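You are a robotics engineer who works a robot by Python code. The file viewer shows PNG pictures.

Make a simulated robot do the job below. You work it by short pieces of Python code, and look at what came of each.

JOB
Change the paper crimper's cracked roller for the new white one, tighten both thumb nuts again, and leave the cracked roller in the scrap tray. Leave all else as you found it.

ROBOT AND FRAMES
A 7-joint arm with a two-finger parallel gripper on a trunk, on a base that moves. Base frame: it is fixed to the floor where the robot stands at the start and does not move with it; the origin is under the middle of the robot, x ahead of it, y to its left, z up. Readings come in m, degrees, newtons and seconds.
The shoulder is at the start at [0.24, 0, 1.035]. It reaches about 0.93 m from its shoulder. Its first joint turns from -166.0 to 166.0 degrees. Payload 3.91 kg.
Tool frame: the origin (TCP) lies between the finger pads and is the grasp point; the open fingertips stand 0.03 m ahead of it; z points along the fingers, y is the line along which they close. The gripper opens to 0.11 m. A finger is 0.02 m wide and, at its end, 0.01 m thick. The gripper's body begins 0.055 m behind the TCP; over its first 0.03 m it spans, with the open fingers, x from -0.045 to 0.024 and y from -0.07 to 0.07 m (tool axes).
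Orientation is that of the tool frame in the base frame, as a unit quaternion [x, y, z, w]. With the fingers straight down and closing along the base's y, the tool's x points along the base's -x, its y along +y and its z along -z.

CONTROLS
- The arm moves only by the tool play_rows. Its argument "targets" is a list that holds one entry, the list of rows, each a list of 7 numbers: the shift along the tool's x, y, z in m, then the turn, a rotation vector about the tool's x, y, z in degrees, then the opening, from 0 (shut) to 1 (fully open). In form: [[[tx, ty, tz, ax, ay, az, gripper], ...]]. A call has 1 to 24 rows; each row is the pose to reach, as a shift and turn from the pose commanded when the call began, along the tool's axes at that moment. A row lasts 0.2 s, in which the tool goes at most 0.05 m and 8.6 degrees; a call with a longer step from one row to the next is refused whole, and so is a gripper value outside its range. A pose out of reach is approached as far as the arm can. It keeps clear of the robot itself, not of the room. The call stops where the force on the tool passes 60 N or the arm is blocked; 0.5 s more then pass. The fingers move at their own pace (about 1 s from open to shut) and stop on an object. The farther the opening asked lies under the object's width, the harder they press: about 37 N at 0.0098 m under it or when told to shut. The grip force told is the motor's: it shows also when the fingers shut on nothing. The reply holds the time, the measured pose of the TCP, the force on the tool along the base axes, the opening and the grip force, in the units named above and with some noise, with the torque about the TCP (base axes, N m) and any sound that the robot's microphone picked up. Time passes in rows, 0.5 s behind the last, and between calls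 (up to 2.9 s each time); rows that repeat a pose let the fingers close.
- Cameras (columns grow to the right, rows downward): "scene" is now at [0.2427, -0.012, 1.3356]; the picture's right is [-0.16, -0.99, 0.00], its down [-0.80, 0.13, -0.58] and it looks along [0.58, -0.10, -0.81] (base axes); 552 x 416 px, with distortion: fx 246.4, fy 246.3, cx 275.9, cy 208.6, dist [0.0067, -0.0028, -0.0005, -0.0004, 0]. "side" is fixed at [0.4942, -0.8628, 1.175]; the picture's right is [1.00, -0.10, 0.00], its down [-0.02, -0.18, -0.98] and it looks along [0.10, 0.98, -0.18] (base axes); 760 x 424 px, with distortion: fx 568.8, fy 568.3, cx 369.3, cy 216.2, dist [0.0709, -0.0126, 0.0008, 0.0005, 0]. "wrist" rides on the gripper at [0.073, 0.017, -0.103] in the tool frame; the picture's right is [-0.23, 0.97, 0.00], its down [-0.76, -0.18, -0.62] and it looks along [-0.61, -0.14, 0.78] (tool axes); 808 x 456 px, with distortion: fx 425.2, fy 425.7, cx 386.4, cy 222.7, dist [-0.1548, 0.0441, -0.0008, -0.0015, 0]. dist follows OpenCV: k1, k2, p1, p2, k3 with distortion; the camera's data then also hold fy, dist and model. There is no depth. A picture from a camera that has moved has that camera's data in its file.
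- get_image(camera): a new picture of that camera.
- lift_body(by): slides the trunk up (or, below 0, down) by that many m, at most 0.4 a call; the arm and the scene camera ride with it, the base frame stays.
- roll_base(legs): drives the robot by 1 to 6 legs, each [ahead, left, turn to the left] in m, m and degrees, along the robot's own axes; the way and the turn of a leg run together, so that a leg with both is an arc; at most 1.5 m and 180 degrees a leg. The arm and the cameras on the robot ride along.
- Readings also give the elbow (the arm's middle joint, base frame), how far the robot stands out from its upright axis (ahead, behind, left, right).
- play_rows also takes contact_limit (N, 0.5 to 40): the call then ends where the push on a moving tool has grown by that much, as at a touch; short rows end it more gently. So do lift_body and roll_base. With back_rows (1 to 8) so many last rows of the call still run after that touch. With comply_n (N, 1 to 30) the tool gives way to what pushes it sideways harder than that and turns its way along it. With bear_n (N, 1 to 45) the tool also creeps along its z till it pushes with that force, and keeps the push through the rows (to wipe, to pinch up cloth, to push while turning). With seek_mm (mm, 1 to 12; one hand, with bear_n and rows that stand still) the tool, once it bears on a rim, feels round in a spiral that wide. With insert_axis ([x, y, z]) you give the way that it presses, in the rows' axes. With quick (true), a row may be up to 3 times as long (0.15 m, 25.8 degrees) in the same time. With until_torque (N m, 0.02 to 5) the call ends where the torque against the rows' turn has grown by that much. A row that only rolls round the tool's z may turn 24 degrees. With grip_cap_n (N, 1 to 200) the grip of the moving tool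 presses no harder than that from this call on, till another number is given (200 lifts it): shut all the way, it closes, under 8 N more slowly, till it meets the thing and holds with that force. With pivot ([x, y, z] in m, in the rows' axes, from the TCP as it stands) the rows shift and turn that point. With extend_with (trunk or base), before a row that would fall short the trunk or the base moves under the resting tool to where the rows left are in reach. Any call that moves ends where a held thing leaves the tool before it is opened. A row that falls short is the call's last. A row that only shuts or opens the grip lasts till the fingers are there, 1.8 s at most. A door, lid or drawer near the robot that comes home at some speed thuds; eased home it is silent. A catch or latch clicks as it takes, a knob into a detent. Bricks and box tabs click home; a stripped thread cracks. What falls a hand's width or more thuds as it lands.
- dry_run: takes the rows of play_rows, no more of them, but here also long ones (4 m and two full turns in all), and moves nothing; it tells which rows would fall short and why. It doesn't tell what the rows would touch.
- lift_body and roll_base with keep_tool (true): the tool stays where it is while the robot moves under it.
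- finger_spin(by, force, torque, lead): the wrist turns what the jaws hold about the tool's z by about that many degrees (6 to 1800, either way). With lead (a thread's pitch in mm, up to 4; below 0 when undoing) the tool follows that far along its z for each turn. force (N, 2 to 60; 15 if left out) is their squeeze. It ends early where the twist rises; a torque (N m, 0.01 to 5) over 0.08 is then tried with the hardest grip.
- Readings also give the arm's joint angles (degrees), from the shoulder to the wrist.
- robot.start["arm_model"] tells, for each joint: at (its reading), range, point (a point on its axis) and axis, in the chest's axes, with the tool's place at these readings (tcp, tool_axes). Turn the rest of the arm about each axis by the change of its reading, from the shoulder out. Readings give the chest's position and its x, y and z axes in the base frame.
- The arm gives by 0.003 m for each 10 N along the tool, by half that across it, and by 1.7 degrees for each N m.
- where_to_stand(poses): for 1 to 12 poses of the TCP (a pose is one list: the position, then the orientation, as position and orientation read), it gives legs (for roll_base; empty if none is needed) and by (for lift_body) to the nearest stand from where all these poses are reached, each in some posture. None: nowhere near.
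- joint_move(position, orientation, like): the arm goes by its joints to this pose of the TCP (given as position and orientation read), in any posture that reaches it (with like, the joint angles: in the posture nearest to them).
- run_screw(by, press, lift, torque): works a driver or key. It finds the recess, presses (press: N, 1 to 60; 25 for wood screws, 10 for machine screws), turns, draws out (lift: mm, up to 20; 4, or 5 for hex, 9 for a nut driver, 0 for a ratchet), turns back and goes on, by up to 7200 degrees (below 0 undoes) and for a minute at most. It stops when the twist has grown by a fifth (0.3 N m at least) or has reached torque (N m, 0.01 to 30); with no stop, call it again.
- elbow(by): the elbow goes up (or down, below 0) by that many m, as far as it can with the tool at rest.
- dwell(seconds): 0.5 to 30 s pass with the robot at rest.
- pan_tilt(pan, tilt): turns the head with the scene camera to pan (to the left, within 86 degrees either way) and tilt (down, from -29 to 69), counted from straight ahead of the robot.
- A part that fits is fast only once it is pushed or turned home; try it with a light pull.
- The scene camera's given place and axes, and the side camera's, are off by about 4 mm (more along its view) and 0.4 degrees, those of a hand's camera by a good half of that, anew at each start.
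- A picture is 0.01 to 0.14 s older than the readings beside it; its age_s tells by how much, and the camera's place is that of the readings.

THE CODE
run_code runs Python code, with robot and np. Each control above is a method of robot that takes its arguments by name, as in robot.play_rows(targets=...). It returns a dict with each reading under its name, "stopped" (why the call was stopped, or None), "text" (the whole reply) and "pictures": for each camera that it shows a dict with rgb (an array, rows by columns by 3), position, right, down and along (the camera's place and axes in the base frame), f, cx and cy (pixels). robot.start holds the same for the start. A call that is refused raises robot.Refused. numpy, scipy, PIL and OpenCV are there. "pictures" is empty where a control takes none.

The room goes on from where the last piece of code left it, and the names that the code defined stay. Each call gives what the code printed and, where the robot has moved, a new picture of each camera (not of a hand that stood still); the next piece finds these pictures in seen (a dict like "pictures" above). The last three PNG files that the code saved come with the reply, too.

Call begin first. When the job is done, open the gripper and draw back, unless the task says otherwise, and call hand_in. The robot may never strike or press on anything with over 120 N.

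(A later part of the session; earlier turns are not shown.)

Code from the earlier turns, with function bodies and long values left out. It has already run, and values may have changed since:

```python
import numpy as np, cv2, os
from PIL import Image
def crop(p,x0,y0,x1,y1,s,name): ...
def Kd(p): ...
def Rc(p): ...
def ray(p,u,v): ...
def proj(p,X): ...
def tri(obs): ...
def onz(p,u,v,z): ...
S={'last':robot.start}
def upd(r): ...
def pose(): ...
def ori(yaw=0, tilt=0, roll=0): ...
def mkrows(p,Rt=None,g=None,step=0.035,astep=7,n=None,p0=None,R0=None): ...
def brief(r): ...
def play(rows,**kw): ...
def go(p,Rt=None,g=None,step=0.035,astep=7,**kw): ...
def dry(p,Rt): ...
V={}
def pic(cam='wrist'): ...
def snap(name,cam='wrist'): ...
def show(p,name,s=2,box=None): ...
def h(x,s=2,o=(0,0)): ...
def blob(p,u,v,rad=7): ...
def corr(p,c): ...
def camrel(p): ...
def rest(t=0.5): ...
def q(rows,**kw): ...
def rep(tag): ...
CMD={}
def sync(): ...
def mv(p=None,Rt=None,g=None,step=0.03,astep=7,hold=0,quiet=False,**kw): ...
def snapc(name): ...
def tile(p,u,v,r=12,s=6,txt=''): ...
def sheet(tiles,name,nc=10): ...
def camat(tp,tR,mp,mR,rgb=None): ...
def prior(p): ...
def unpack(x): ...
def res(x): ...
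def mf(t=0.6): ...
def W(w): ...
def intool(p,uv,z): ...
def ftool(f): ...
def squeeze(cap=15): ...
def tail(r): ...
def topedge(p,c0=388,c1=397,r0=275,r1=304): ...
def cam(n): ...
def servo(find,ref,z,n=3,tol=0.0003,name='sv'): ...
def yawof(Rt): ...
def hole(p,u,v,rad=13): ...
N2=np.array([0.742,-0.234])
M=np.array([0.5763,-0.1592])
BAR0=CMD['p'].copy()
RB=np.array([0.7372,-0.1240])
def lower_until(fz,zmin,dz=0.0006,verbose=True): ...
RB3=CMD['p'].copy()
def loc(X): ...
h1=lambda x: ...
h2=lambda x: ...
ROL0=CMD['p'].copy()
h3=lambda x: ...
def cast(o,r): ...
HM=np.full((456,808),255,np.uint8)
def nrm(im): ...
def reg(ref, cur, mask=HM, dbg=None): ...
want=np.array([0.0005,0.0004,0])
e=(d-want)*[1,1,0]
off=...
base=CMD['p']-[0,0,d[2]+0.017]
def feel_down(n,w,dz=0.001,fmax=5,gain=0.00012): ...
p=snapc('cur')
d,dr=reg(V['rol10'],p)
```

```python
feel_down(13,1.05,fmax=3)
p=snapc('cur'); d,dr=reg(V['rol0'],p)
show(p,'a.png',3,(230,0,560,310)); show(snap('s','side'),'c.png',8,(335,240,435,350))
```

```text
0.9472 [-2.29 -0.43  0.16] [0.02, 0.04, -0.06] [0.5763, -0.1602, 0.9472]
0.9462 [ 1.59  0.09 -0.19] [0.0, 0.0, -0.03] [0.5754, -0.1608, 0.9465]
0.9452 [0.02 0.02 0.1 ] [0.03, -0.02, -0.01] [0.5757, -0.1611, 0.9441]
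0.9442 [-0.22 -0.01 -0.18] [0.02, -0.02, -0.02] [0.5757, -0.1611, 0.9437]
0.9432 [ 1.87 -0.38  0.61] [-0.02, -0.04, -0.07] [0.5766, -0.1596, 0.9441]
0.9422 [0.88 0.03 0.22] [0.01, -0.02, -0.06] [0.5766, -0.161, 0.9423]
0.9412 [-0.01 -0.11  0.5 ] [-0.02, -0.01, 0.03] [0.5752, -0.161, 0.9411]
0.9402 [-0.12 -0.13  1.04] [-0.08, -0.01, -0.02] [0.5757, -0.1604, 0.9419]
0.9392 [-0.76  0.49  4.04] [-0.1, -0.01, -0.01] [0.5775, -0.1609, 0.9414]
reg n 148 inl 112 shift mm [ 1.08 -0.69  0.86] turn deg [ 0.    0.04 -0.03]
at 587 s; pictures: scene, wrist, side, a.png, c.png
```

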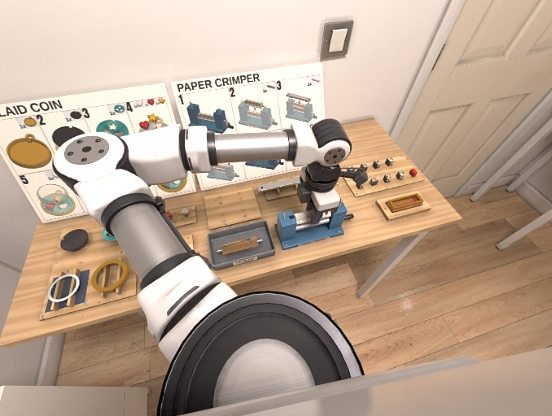

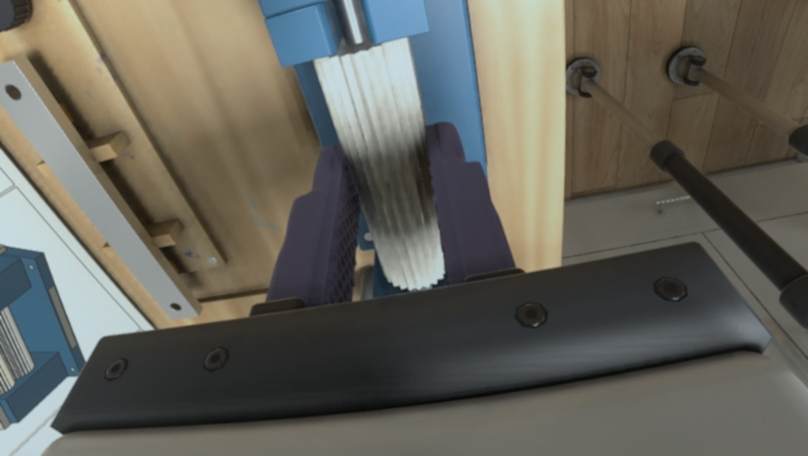

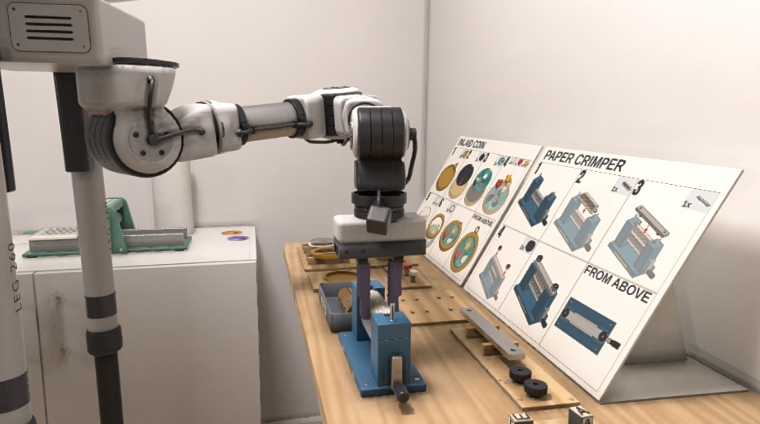

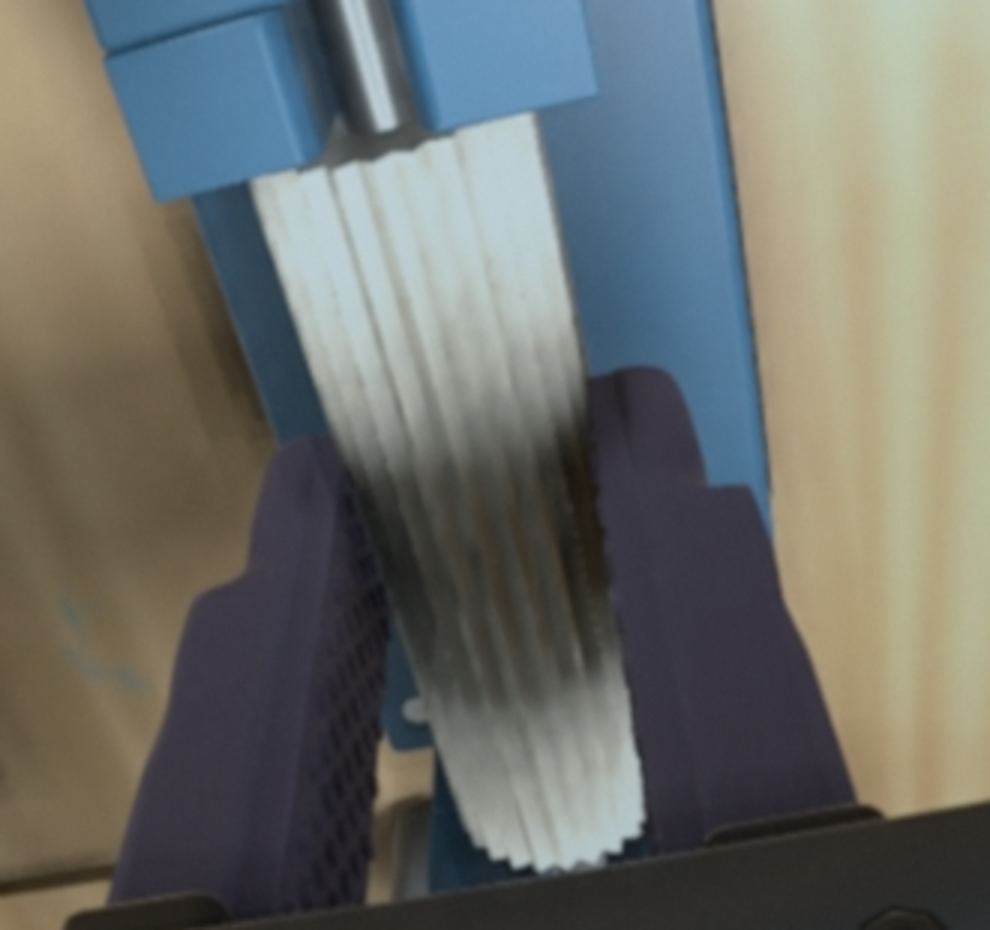

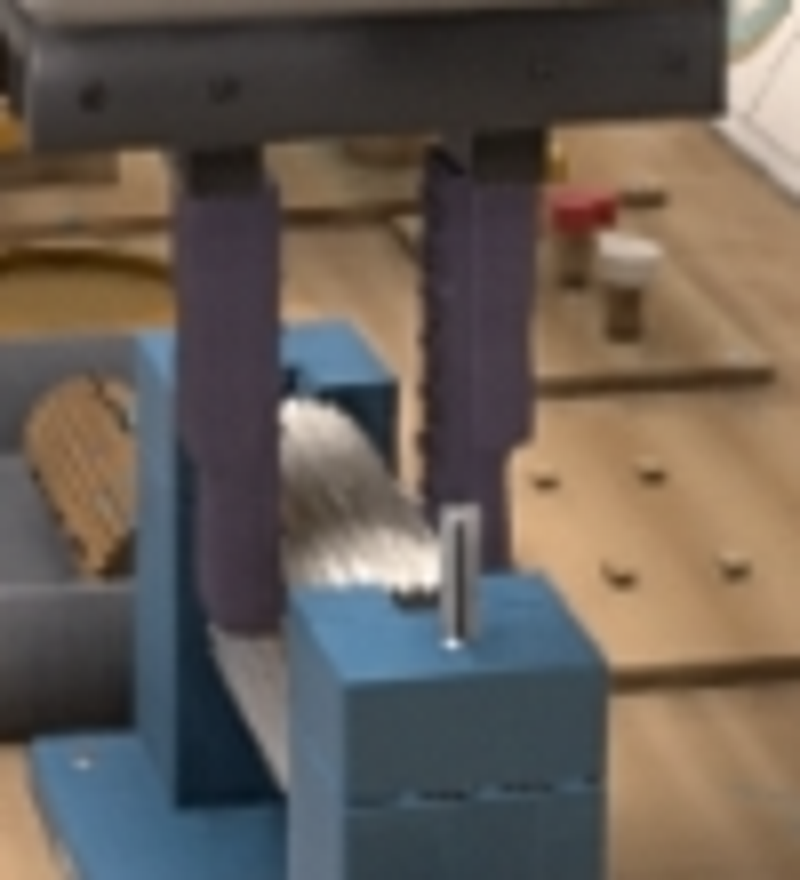

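```python
mv(CMD['p']+[0,0,0.0006],quiet=True)
mv(g=W(0.046),hold=3,quiet=True)
mv([*M,0.99],step=0.01,quiet=True); mv(g=1.0,hold=3,quiet=True)
mv([*(M+[0.002,-0.018]),0.99],quiet=True); p=snapc('r3'); show(p,'a.png',3.5,(230,0,560,310))
s3=snap('r3s','side')
im=np.hstack([V['r2s']['rgb'][270:350,345:425],s3['rgb'][270:350,345:425]]); Image.fromarray(im).resize((1600,800),Image.BICUBIC).save('c.png')
```

```text
at 594 s; pictures: scene, wrist, side, a.png, c.png
```

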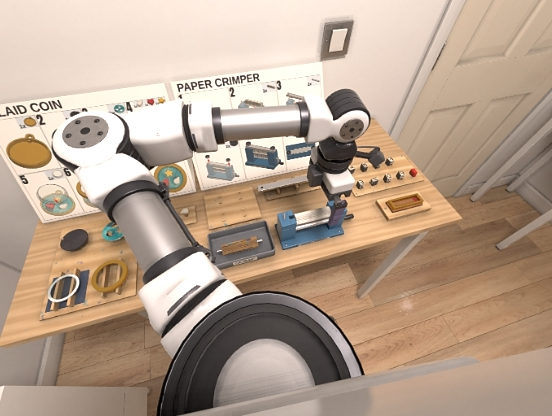

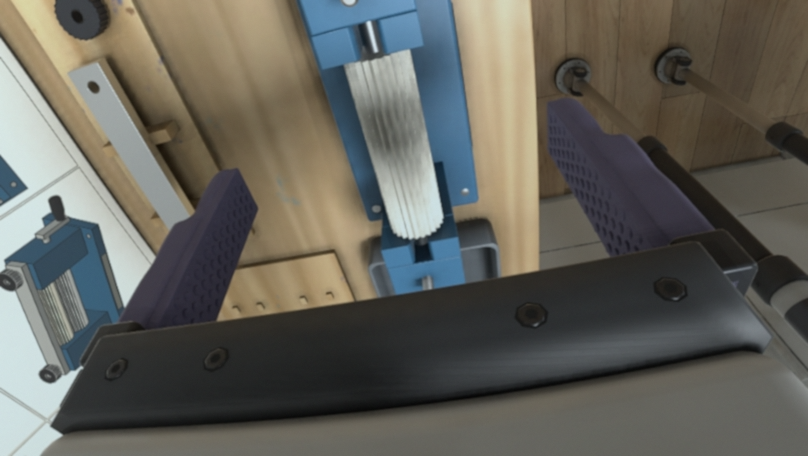

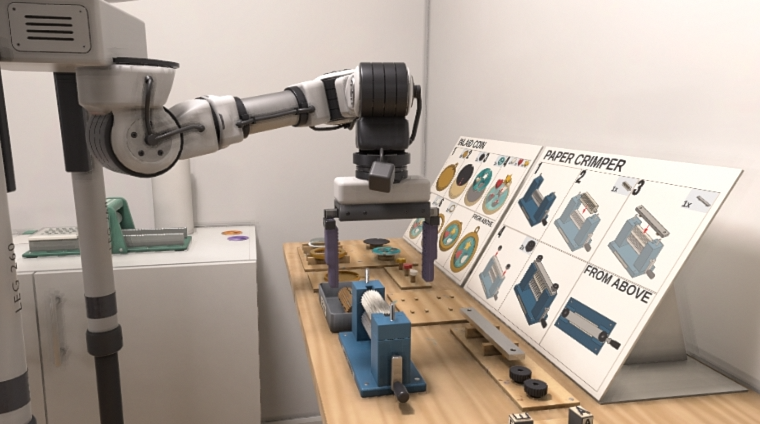

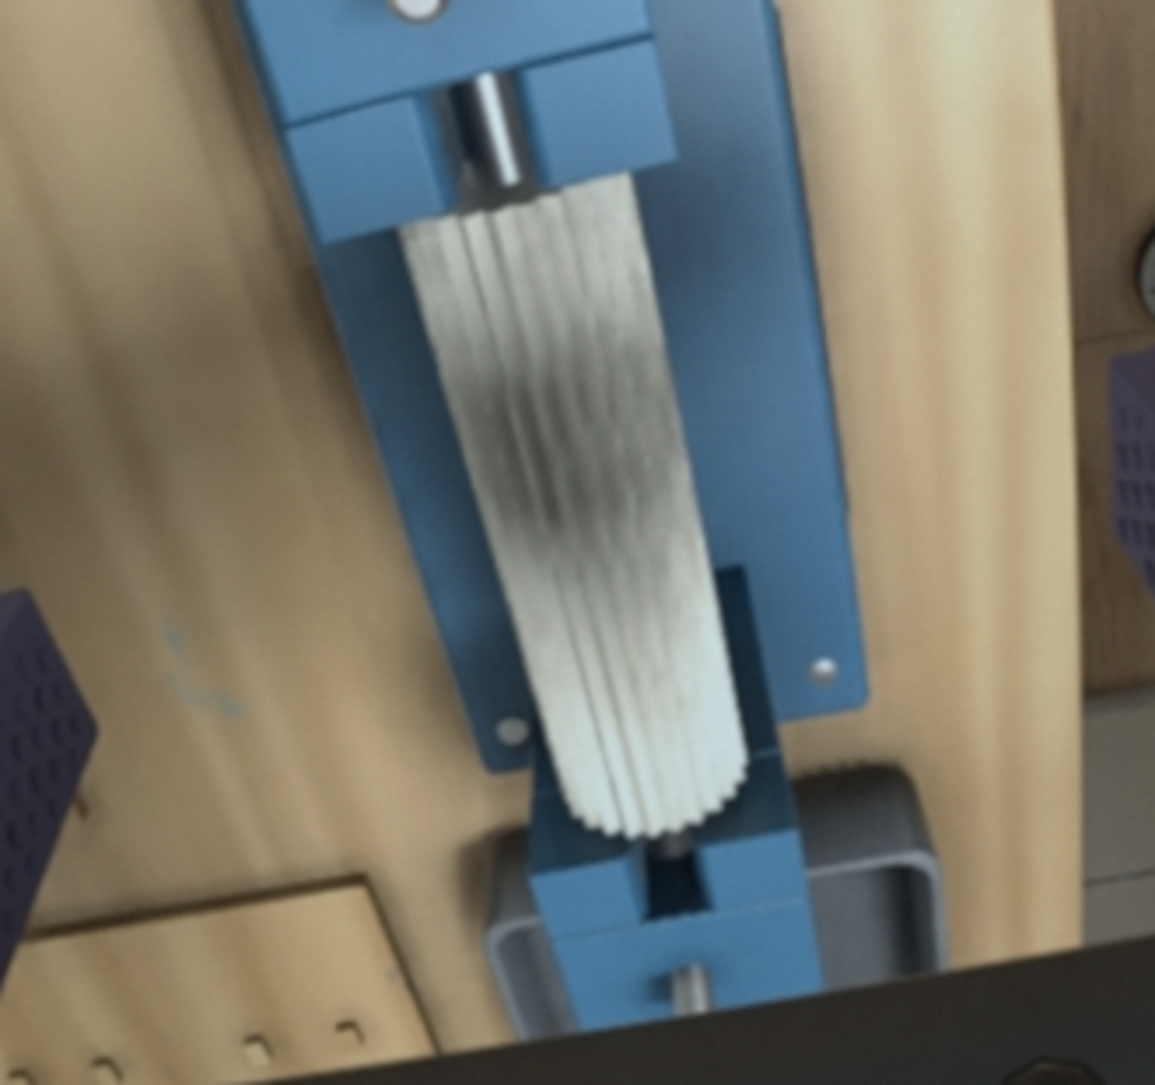

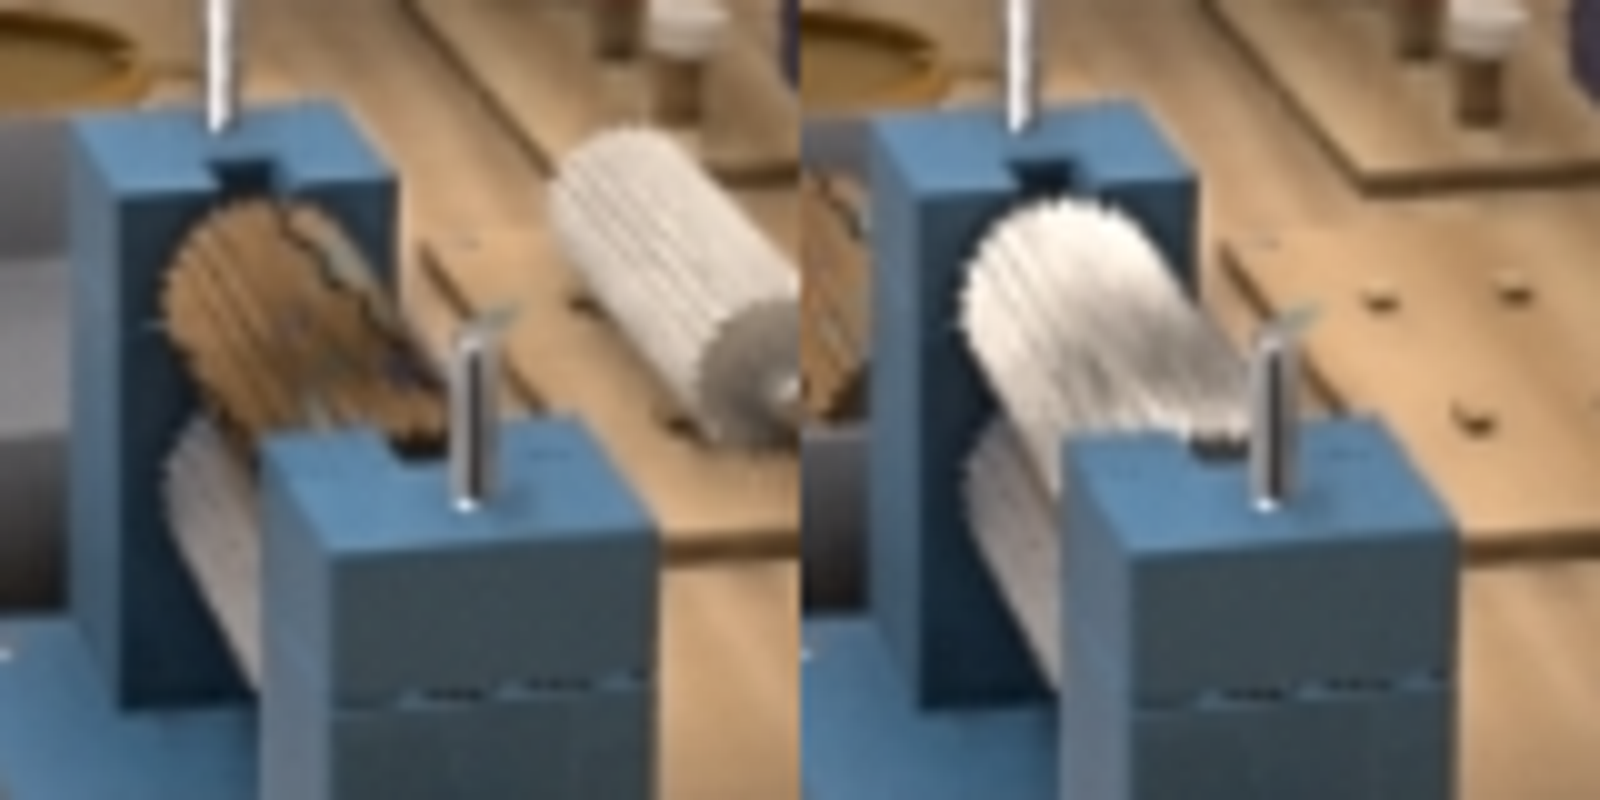

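```python
mv([*M,1.01],g=W(0.04),quiet=True)
mv([*RB,1.01],quiet=True); mv([*RB,0.92],quiet=True); mv(RB3+[0,0,0.003],step=0.004,contact_limit=4,quiet=True)
def match(ref,n=4,tol=0.0003,want=np.zeros(3),ax=(1,1,1),gain=0.8):
    for i in range(n):
        p=snapc('cur'); d,dr=reg(V[ref],p); e=(d-want)*np.array(ax)
        if np.abs(e).max()<tol or i==n-1: break
        mv(CMD['p']-gain*e,quiet=True)
    return d,dr
d,dr=match('rest_o',n=6)
print(CMD['p']-RB3)
show(V['cur'],'a.png',2)
```

```text
reg n 82 inl 72 shift mm [-0.08 -0.08  0.23] turn deg [ 0.13 -0.   -0.04]
[0.    0.    0.003]
at 601 s; pictures: scene, wrist, side, a.png
```

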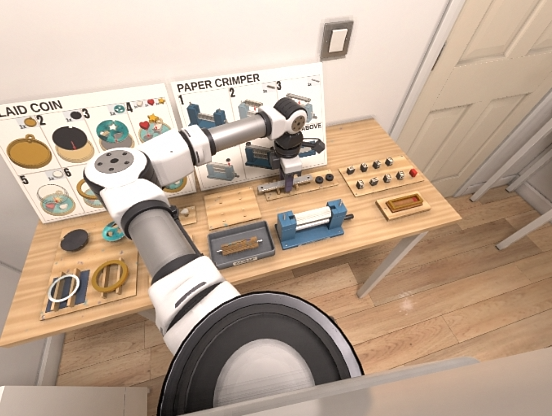

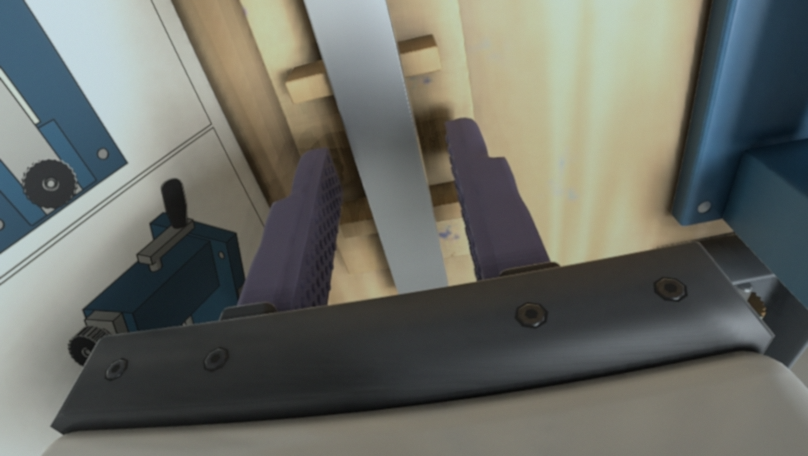

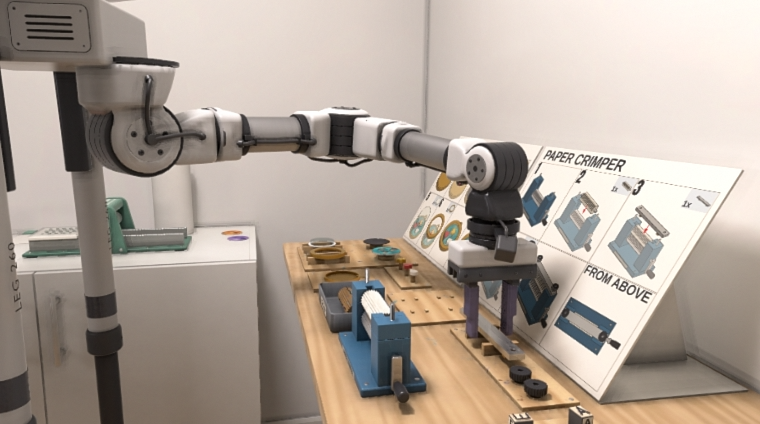

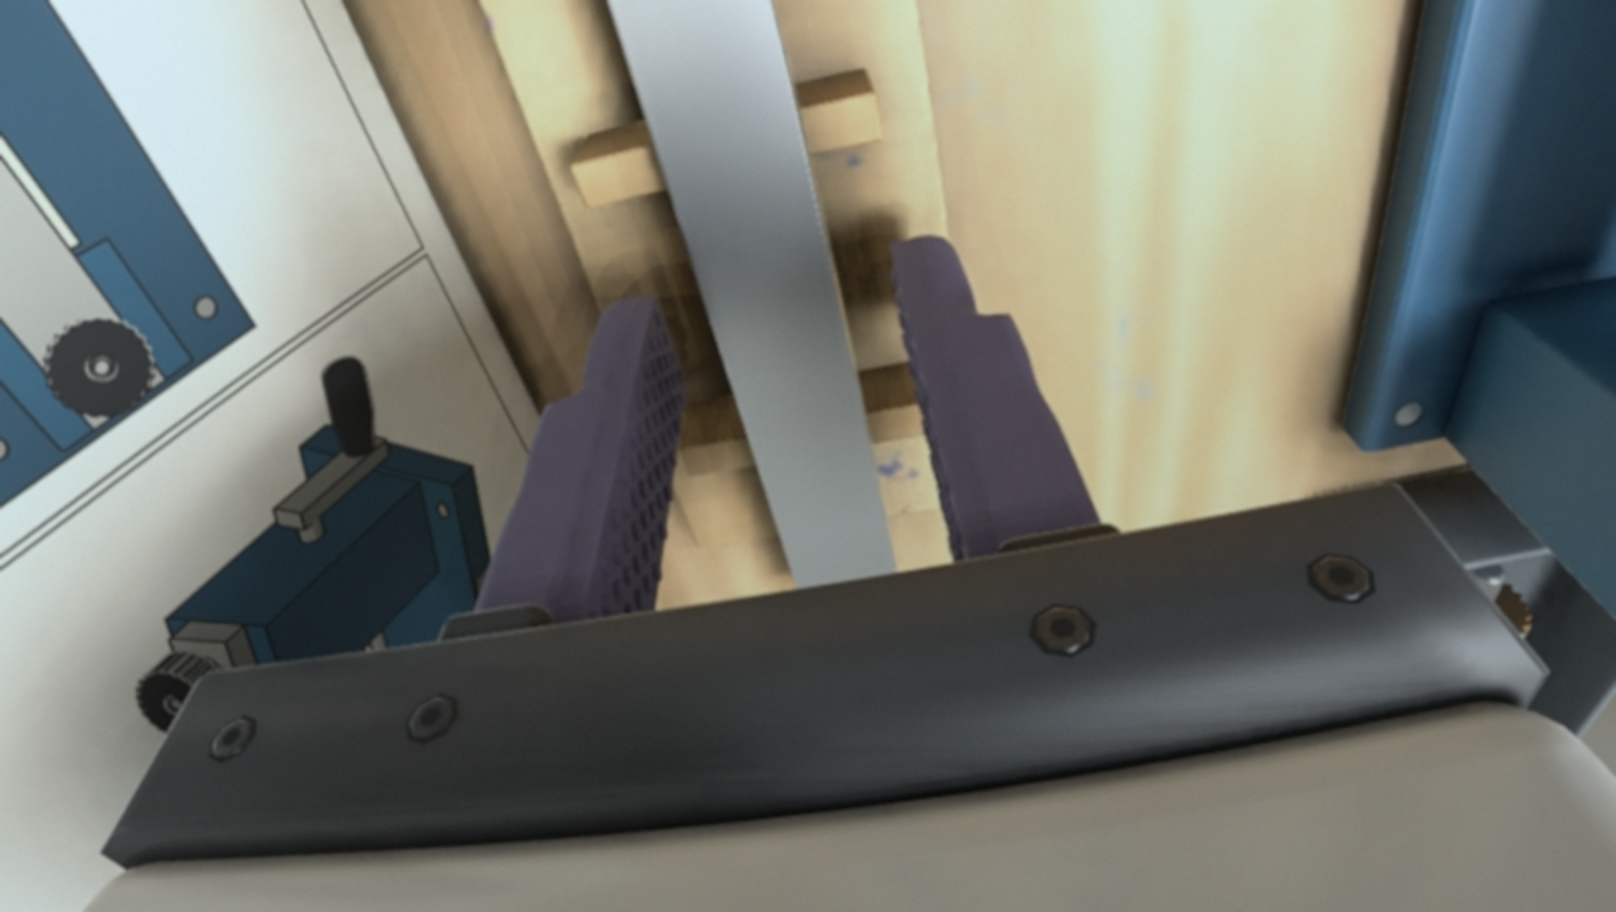

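```python
f=squeeze(12)
mv(g=0.0,hold=2,quiet=True,grip_cap_n=30)
p=snapc('cur'); reg(V['rest_g'],p)
r=mv(CMD['p']+[0,0,0.02],step=0.004,contact_limit=8,quiet=True); print(mf())
mv([*RB,1.0195],step=0.025,quiet=True)
mv([*M,1.0195],step=0.02,quiet=True)
mv(BAR0+[0,0,0.036],step=0.01,quiet=True)
for a,b in (('bar3','bar8'),('bar8','bar14'),('bar14','bar20'),('bar20','bar26'),('bar26','bar32'),('bar0','bar3')): reg(V[a],V[b])
print('--'); d,dr=match('bar32',n=5)
s3=snap('s','side')
im=np.hstack([V['bar32s']['rgb'][250:330,345:425],s3['rgb'][250:330,345:425]]); Image.fromarray(im).resize((1600,800),Image.BICUBIC).save('c.png')
```

```text
width 0.0219 grip 10.5 F tool [ 0.11 -0.29 -0.37] F base [ 0.3  -0.08  0.37] T [-0.02, -0.02, 0.0] [0.7364, -0.1245, 0.8953]
reg n 80 inl 74 shift mm [-0.03 -0.06  0.28] turn deg [ 0.14 -0.01 -0.02]
[ 0.38 -0.21 -2.15]
reg n 117 inl 96 shift mm [ 0.14 -0.02  3.79] turn deg [0.01 0.02 0.02]
reg n 119 inl 85 shift mm [ 0.2  -0.07  5.61] turn deg [0.03 0.02 0.02]
reg n 118 inl 87 shift mm [0.33 0.02 6.47] turn deg [0.04 0.02 0.01]
reg n 131 inl 94 shift mm [ 0.37 -0.2   6.19] turn deg [0.   0.01 0.03]
reg n 124 inl 92 shift mm [-0.21  1.    6.1 ] turn deg [-0.    0.03 -0.02]
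reg n 120 inl 101 shift mm [-0.04 -0.86  2.71] turn deg [0.02 0.04 0.01]
--
reg n 141 inl 104 shift mm [1.25 1.84 2.69] turn deg [ 0.14 -0.01 -0.04]
reg n 143 inl 117 shift mm [-0.08 -0.69  0.68] turn deg [ 0.17 -0.02  0.01]
reg n 143 inl 116 shift mm [-0.08 -0.64  0.7 ] turn deg [ 0.17 -0.02  0.  ]
reg n 145 inl 120 shift mm [ 0.05 -0.66 -0.16] turn deg [ 0.16 -0.02  0.  ]
reg n 142 inl 111 shift mm [-0.83  0.51 -0.82] turn deg [ 0.16 -0.02 -0.01]
at 617 s; pictures: scene, wrist, side, c.png
```

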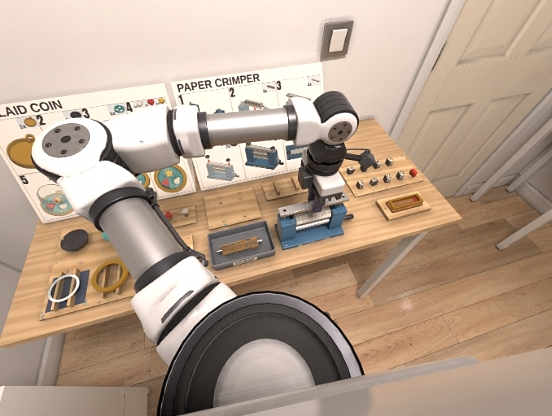

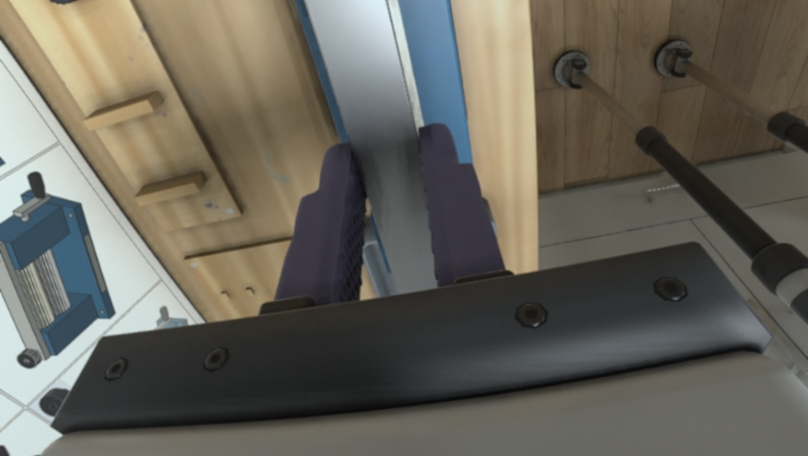

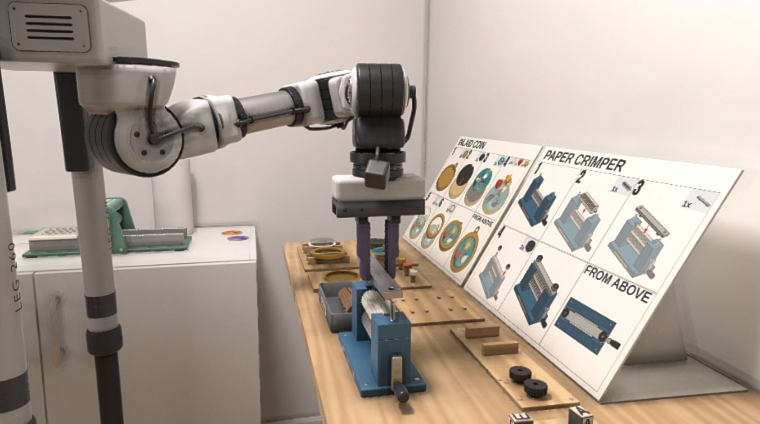

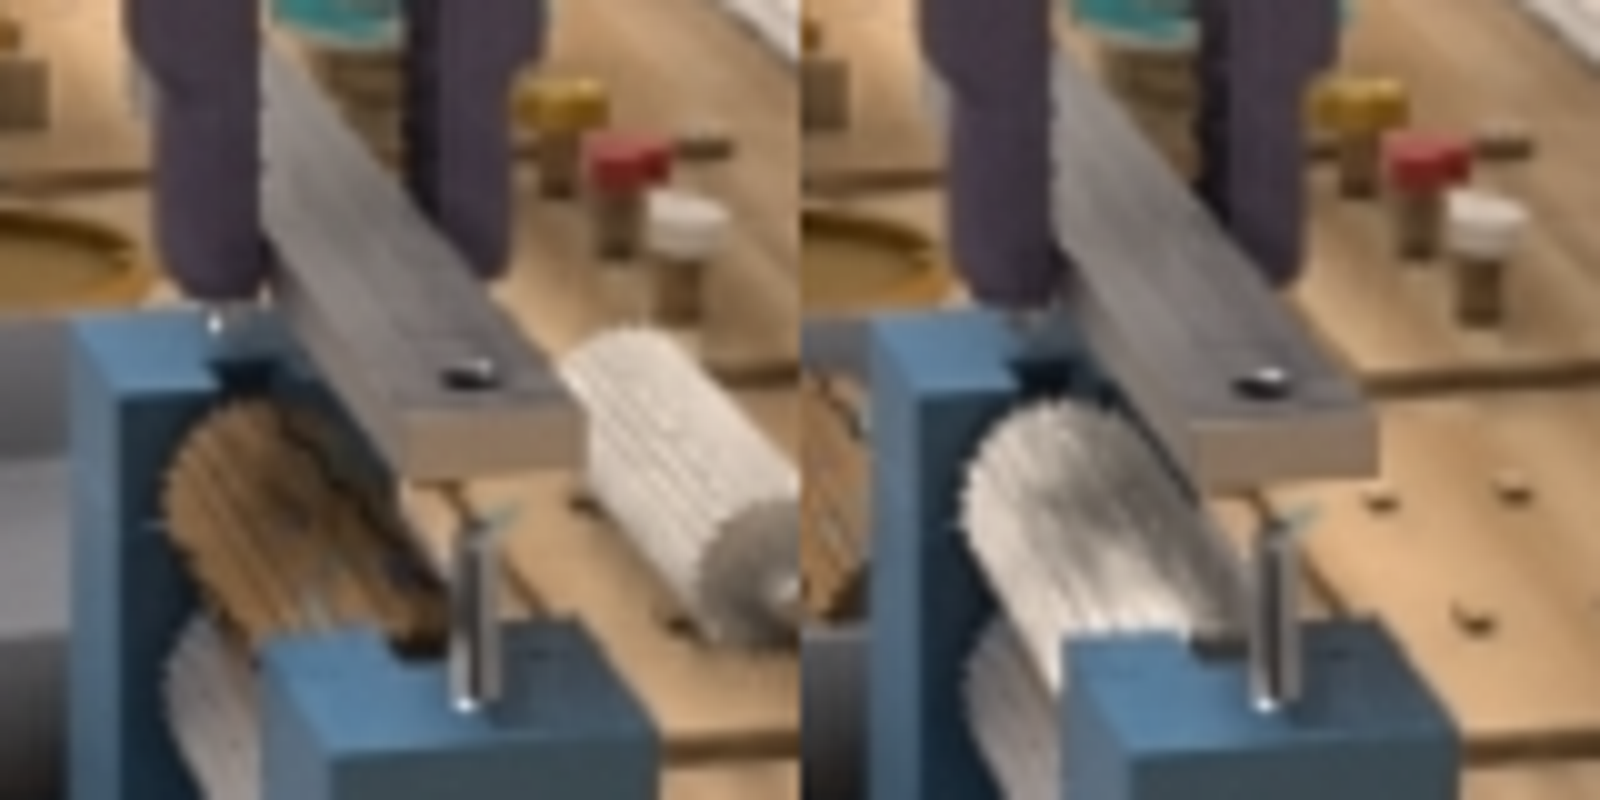

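```python
mv(CMD['p']+[0.0004,-0.0003,-0.005],step=0.001,contact_limit=3,quiet=True)
d,dr=match('bar26',n=3,want=np.array([-0.0005,0.0009,0]),ax=(1,1,0),tol=0.00055,gain=0.6)
feel_down(10,2.25,fmax=5)
p=snapc('cur'); reg(V['bar14'],p)
show(snap('s','side'),'c.png',8,(335,240,435,350))
```

```text
reg n 135 inl 102 shift mm [-0.81 -0.06  1.53] turn deg [ 0.16 -0.02 -0.01]
reg n 132 inl 100 shift mm [-0.78 -0.03  1.56] turn deg [ 0.17 -0.02 -0.  ]
reg n 132 inl 98 shift mm [-0.87  1.7   1.91] turn deg [ 0.11 -0.01 -0.06]
0.9864 [-0.05  0.03 -0.58] [0.0, 0.02, 0.01] [0.5748, -0.1588, 0.9871]
0.9854 [ 0.18  0.05 -0.3 ] [0.01, 0.04, -0.01] [0.5744, -0.1581, 0.9854]
0.9844 [0.06 0.33 0.4 ] [0.01, 0.02, -0.02] [0.5757, -0.1589, 0.9846]
0.9834 [-0.07  0.24 -0.02] [0.03, -0.01, -0.03] [0.575, -0.1606, 0.9837]
0.9824 [ 0.26 -0.04 -0.47] [0.03, 0.01, 0.01] [0.5763, -0.1599, 0.9829]
0.9814 [-0.33 -0.08 -0.09] [-0.01, 0.01, 0.03] [0.5764, -0.1598, 0.9813]
0.9804 [-0.28 -1.83  0.11] [0.0, -0.01, -0.01] [0.5763, -0.1574, 0.9804]
0.9794 [ 0.14 -1.24  0.11] [-0.02, -0.04, -0.03] [0.5754, -0.1589, 0.9788]
0.9784 [ 2.59 -0.96  0.92] [-0.05, -0.07, -0.03] [0.5752, -0.1589, 0.9783]
0.9774 [ 0.14 -0.23 -0.15] [0.01, 0.0, 0.01] [0.5759, -0.1581, 0.9779]
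reg n 123 inl 96 shift mm [-0.12  1.5   4.14] turn deg [ 0.11 -0.   -0.05]
at 637 s; pictures: scene, wrist, side, c.png
```

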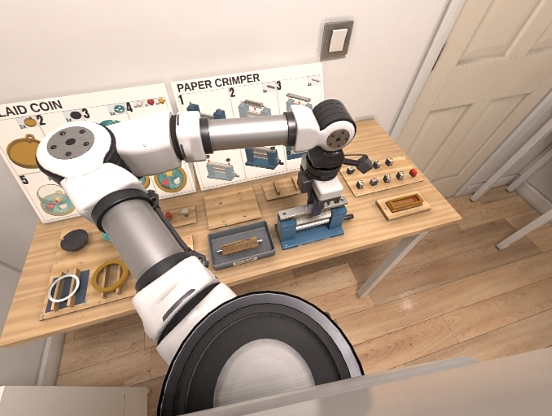

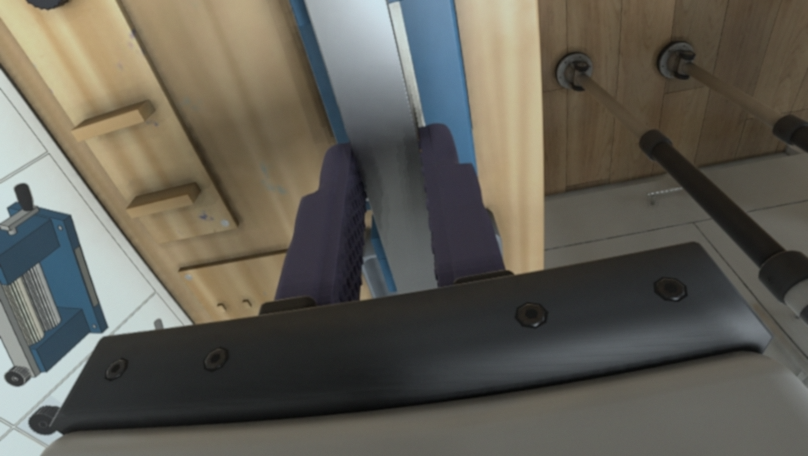

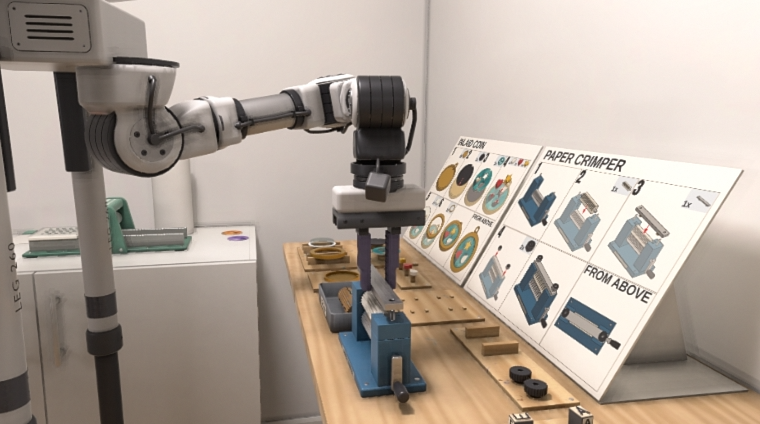

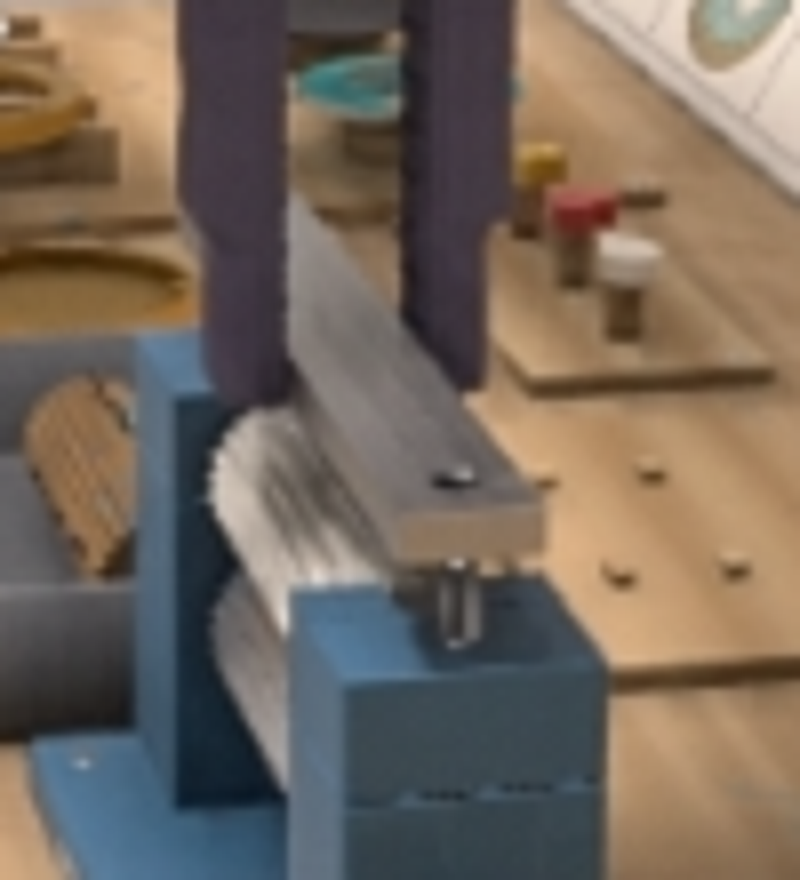

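```python
mv(CMD['p']+[0.0003,-0.0003,0],quiet=True)
feel_down(22,2.25,fmax=4)
p=snapc('cur'); reg(V['bar0'],p)
s3=snap('s','side')
im=np.hstack([V['bar0s']['rgb'][265:345,345:425],s3['rgb'][265:345,345:425]]); Image.fromarray(im).resize((1600,800),Image.BICUBIC).save('c.png')
```

```text
0.9764 [-0.03  0.16 -0.27] [-0.02, 0.01, -0.01] [0.5762, -0.1574, 0.9772]
0.9754 [-0.34  0.15 -0.21] [0.01, 0.01, -0.01] [0.5768, -0.1601, 0.9764]
0.9744 [ 0.01  0.12 -0.29] [-0.02, 0.01, 0.01] [0.5742, -0.1602, 0.975]
0.9734 [-0.16 -0.13 -0.02] [-0.04, -0.01, 0.02] [0.5749, -0.1608, 0.9747]
0.9724 [ 0.01 -0.01  0.03] [-0.01, 0.05, 0.0] [0.5751, -0.1591, 0.9729]
0.9714 [ 0.16 -0.09 -0.34] [0.02, 0.01, 0.0] [0.5746, -0.1585, 0.9731]
0.9704 [ 0.24 -0.11 -0.15] [-0.01, -0.01, -0.02] [0.5753, -0.1583, 0.9711]
0.9694 [ 0.04 -0.17 -0.23] [-0.03, -0.03, 0.01] [0.576, -0.1595, 0.9705]
0.9684 [-0.12 -0.34  0.04] [0.04, 0.0, -0.02] [0.5761, -0.1608, 0.9692]
0.9674 [-0.01  0.05  0.21] [-0.01, 0.03, -0.04] [0.5755, -0.1582, 0.9684]
0.9664 [-0.09 -0.39 -0.4 ] [0.02, -0.02, 0.0] [0.5762, -0.1595, 0.9662]
0.9654 [-0.15  0.49 -0.11] [0.01, -0.02, 0.0] [0.5756, -0.1589, 0.9664]
0.9644 [ 0.16  0.2  -0.34] [0.03, 0.01, -0.02] [0.5758, -0.1578, 0.9639]
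0.9634 [ 0.15  0.16 -0.43] [-0.03, -0.01, -0.02] [0.5752, -0.1589, 0.9629]
0.9624 [0.35 0.14 0.29] [0.02, -0.01, -0.05] [0.5754, -0.1588, 0.9619]
0.9614 [ 0.24 -0.15  2.  ] [0.06, -0.01, -0.01] [0.5754, -0.1588, 0.9619]
0.9604 [1.04 2.03 4.71] [-0.01, 0.04, -0.03] [0.5755, -0.1592, 0.9619]
reg n 123 inl 96 shift mm [-0.34  0.32  0.35] turn deg [ 0.13  0.02 -0.08]
at 664 s; pictures: scene, wrist, side, c.png
```

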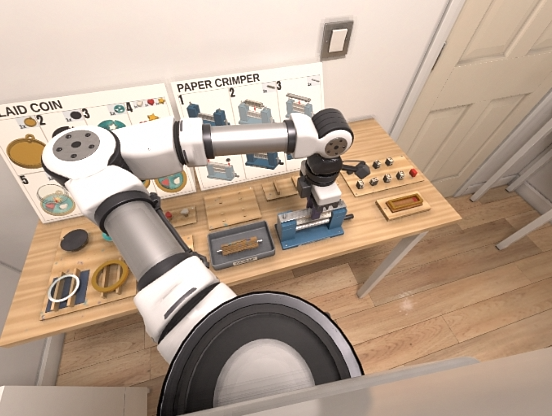

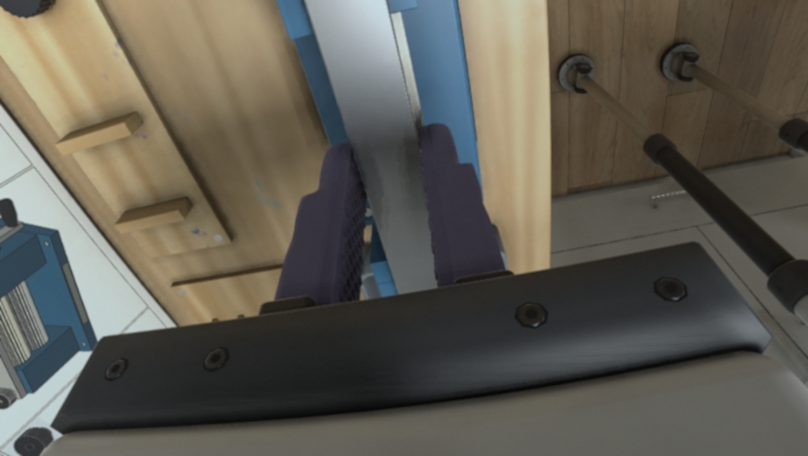

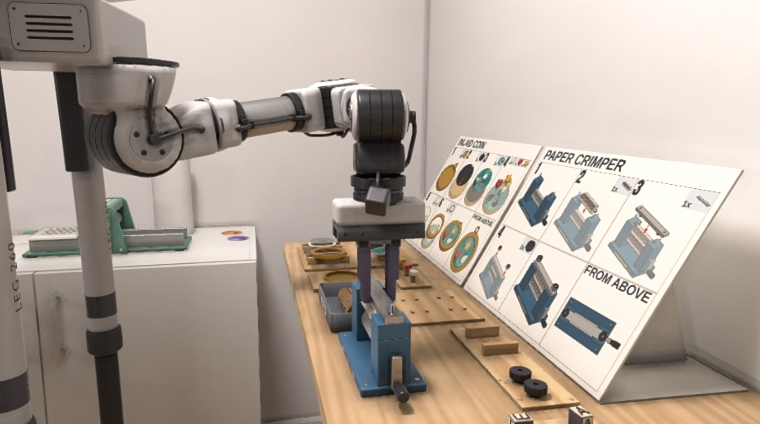

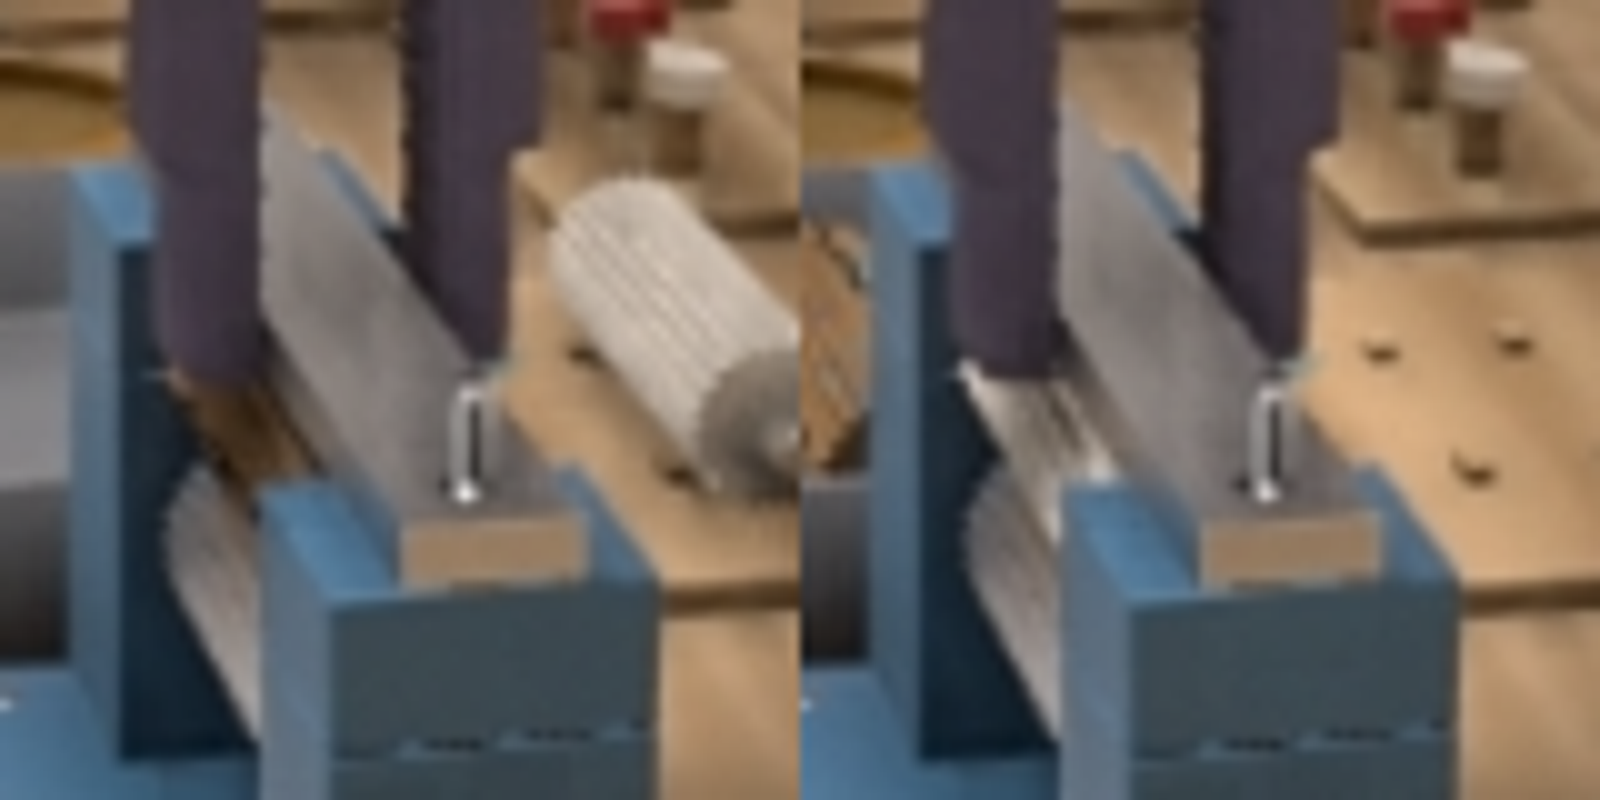

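```python
mv(CMD['p']+[0.0005,-0.0002,0.0007],quiet=True); print(mf())
mv(g=W(0.04),hold=3,quiet=True)
mv(CMD['p']+[0,0,0.03],step=0.01,quiet=True)
mv([*M,1.01],quiet=True); p=snapc('bar_hi2'); show(p,'b.png',3,(230,0,560,310))
mv([*N2,1.01],quiet=True); mv([*N2,0.91],quiet=True); mv([*N2,0.8835],step=0.004,contact_limit=3,quiet=True)
HM0=HM
d,dr=match('N2b',n=5)
show(V['cur'],'a.png',4,(280,20,520,260)); brief(S['last'])
```

```text
[-0.52  0.14 -0.05]
reg n 57 inl 51 shift mm [-0.29 -0.83 -0.67] turn deg [ 0.09 -0.07 -0.04]
reg n 57 inl 53 shift mm [-0.14  0.16  0.37] turn deg [ 0.12 -0.08 -0.03]
reg n 53 inl 48 shift mm [ 0.87 -0.09  0.33] turn deg [ 0.12 -0.05 -0.  ]
reg n 56 inl 48 shift mm [-0.18  0.12 -0.69] turn deg [ 0.08 -0.06 -0.03]
reg n 56 inl 43 shift mm [-0.32 -0.82  0.26] turn deg [ 0.05 -0.11 -0.08]
678.0 | [0.741, -0.2348, 0.8843] | [0.745, -0.667, 0.002, -0.001] | [-0.4, -0.5, -0.1] | [0.01, 0.02, -0.02] | 0.04 | 0.1 | [-20.3, 90.5, 97.3, 91.2, 89.8, 82.6, 12.7] | stopped: None
   > mean force: [-0.12, -0.03, 0.16]
at 678 s; pictures: scene, wrist, side, b.png, a.png
```

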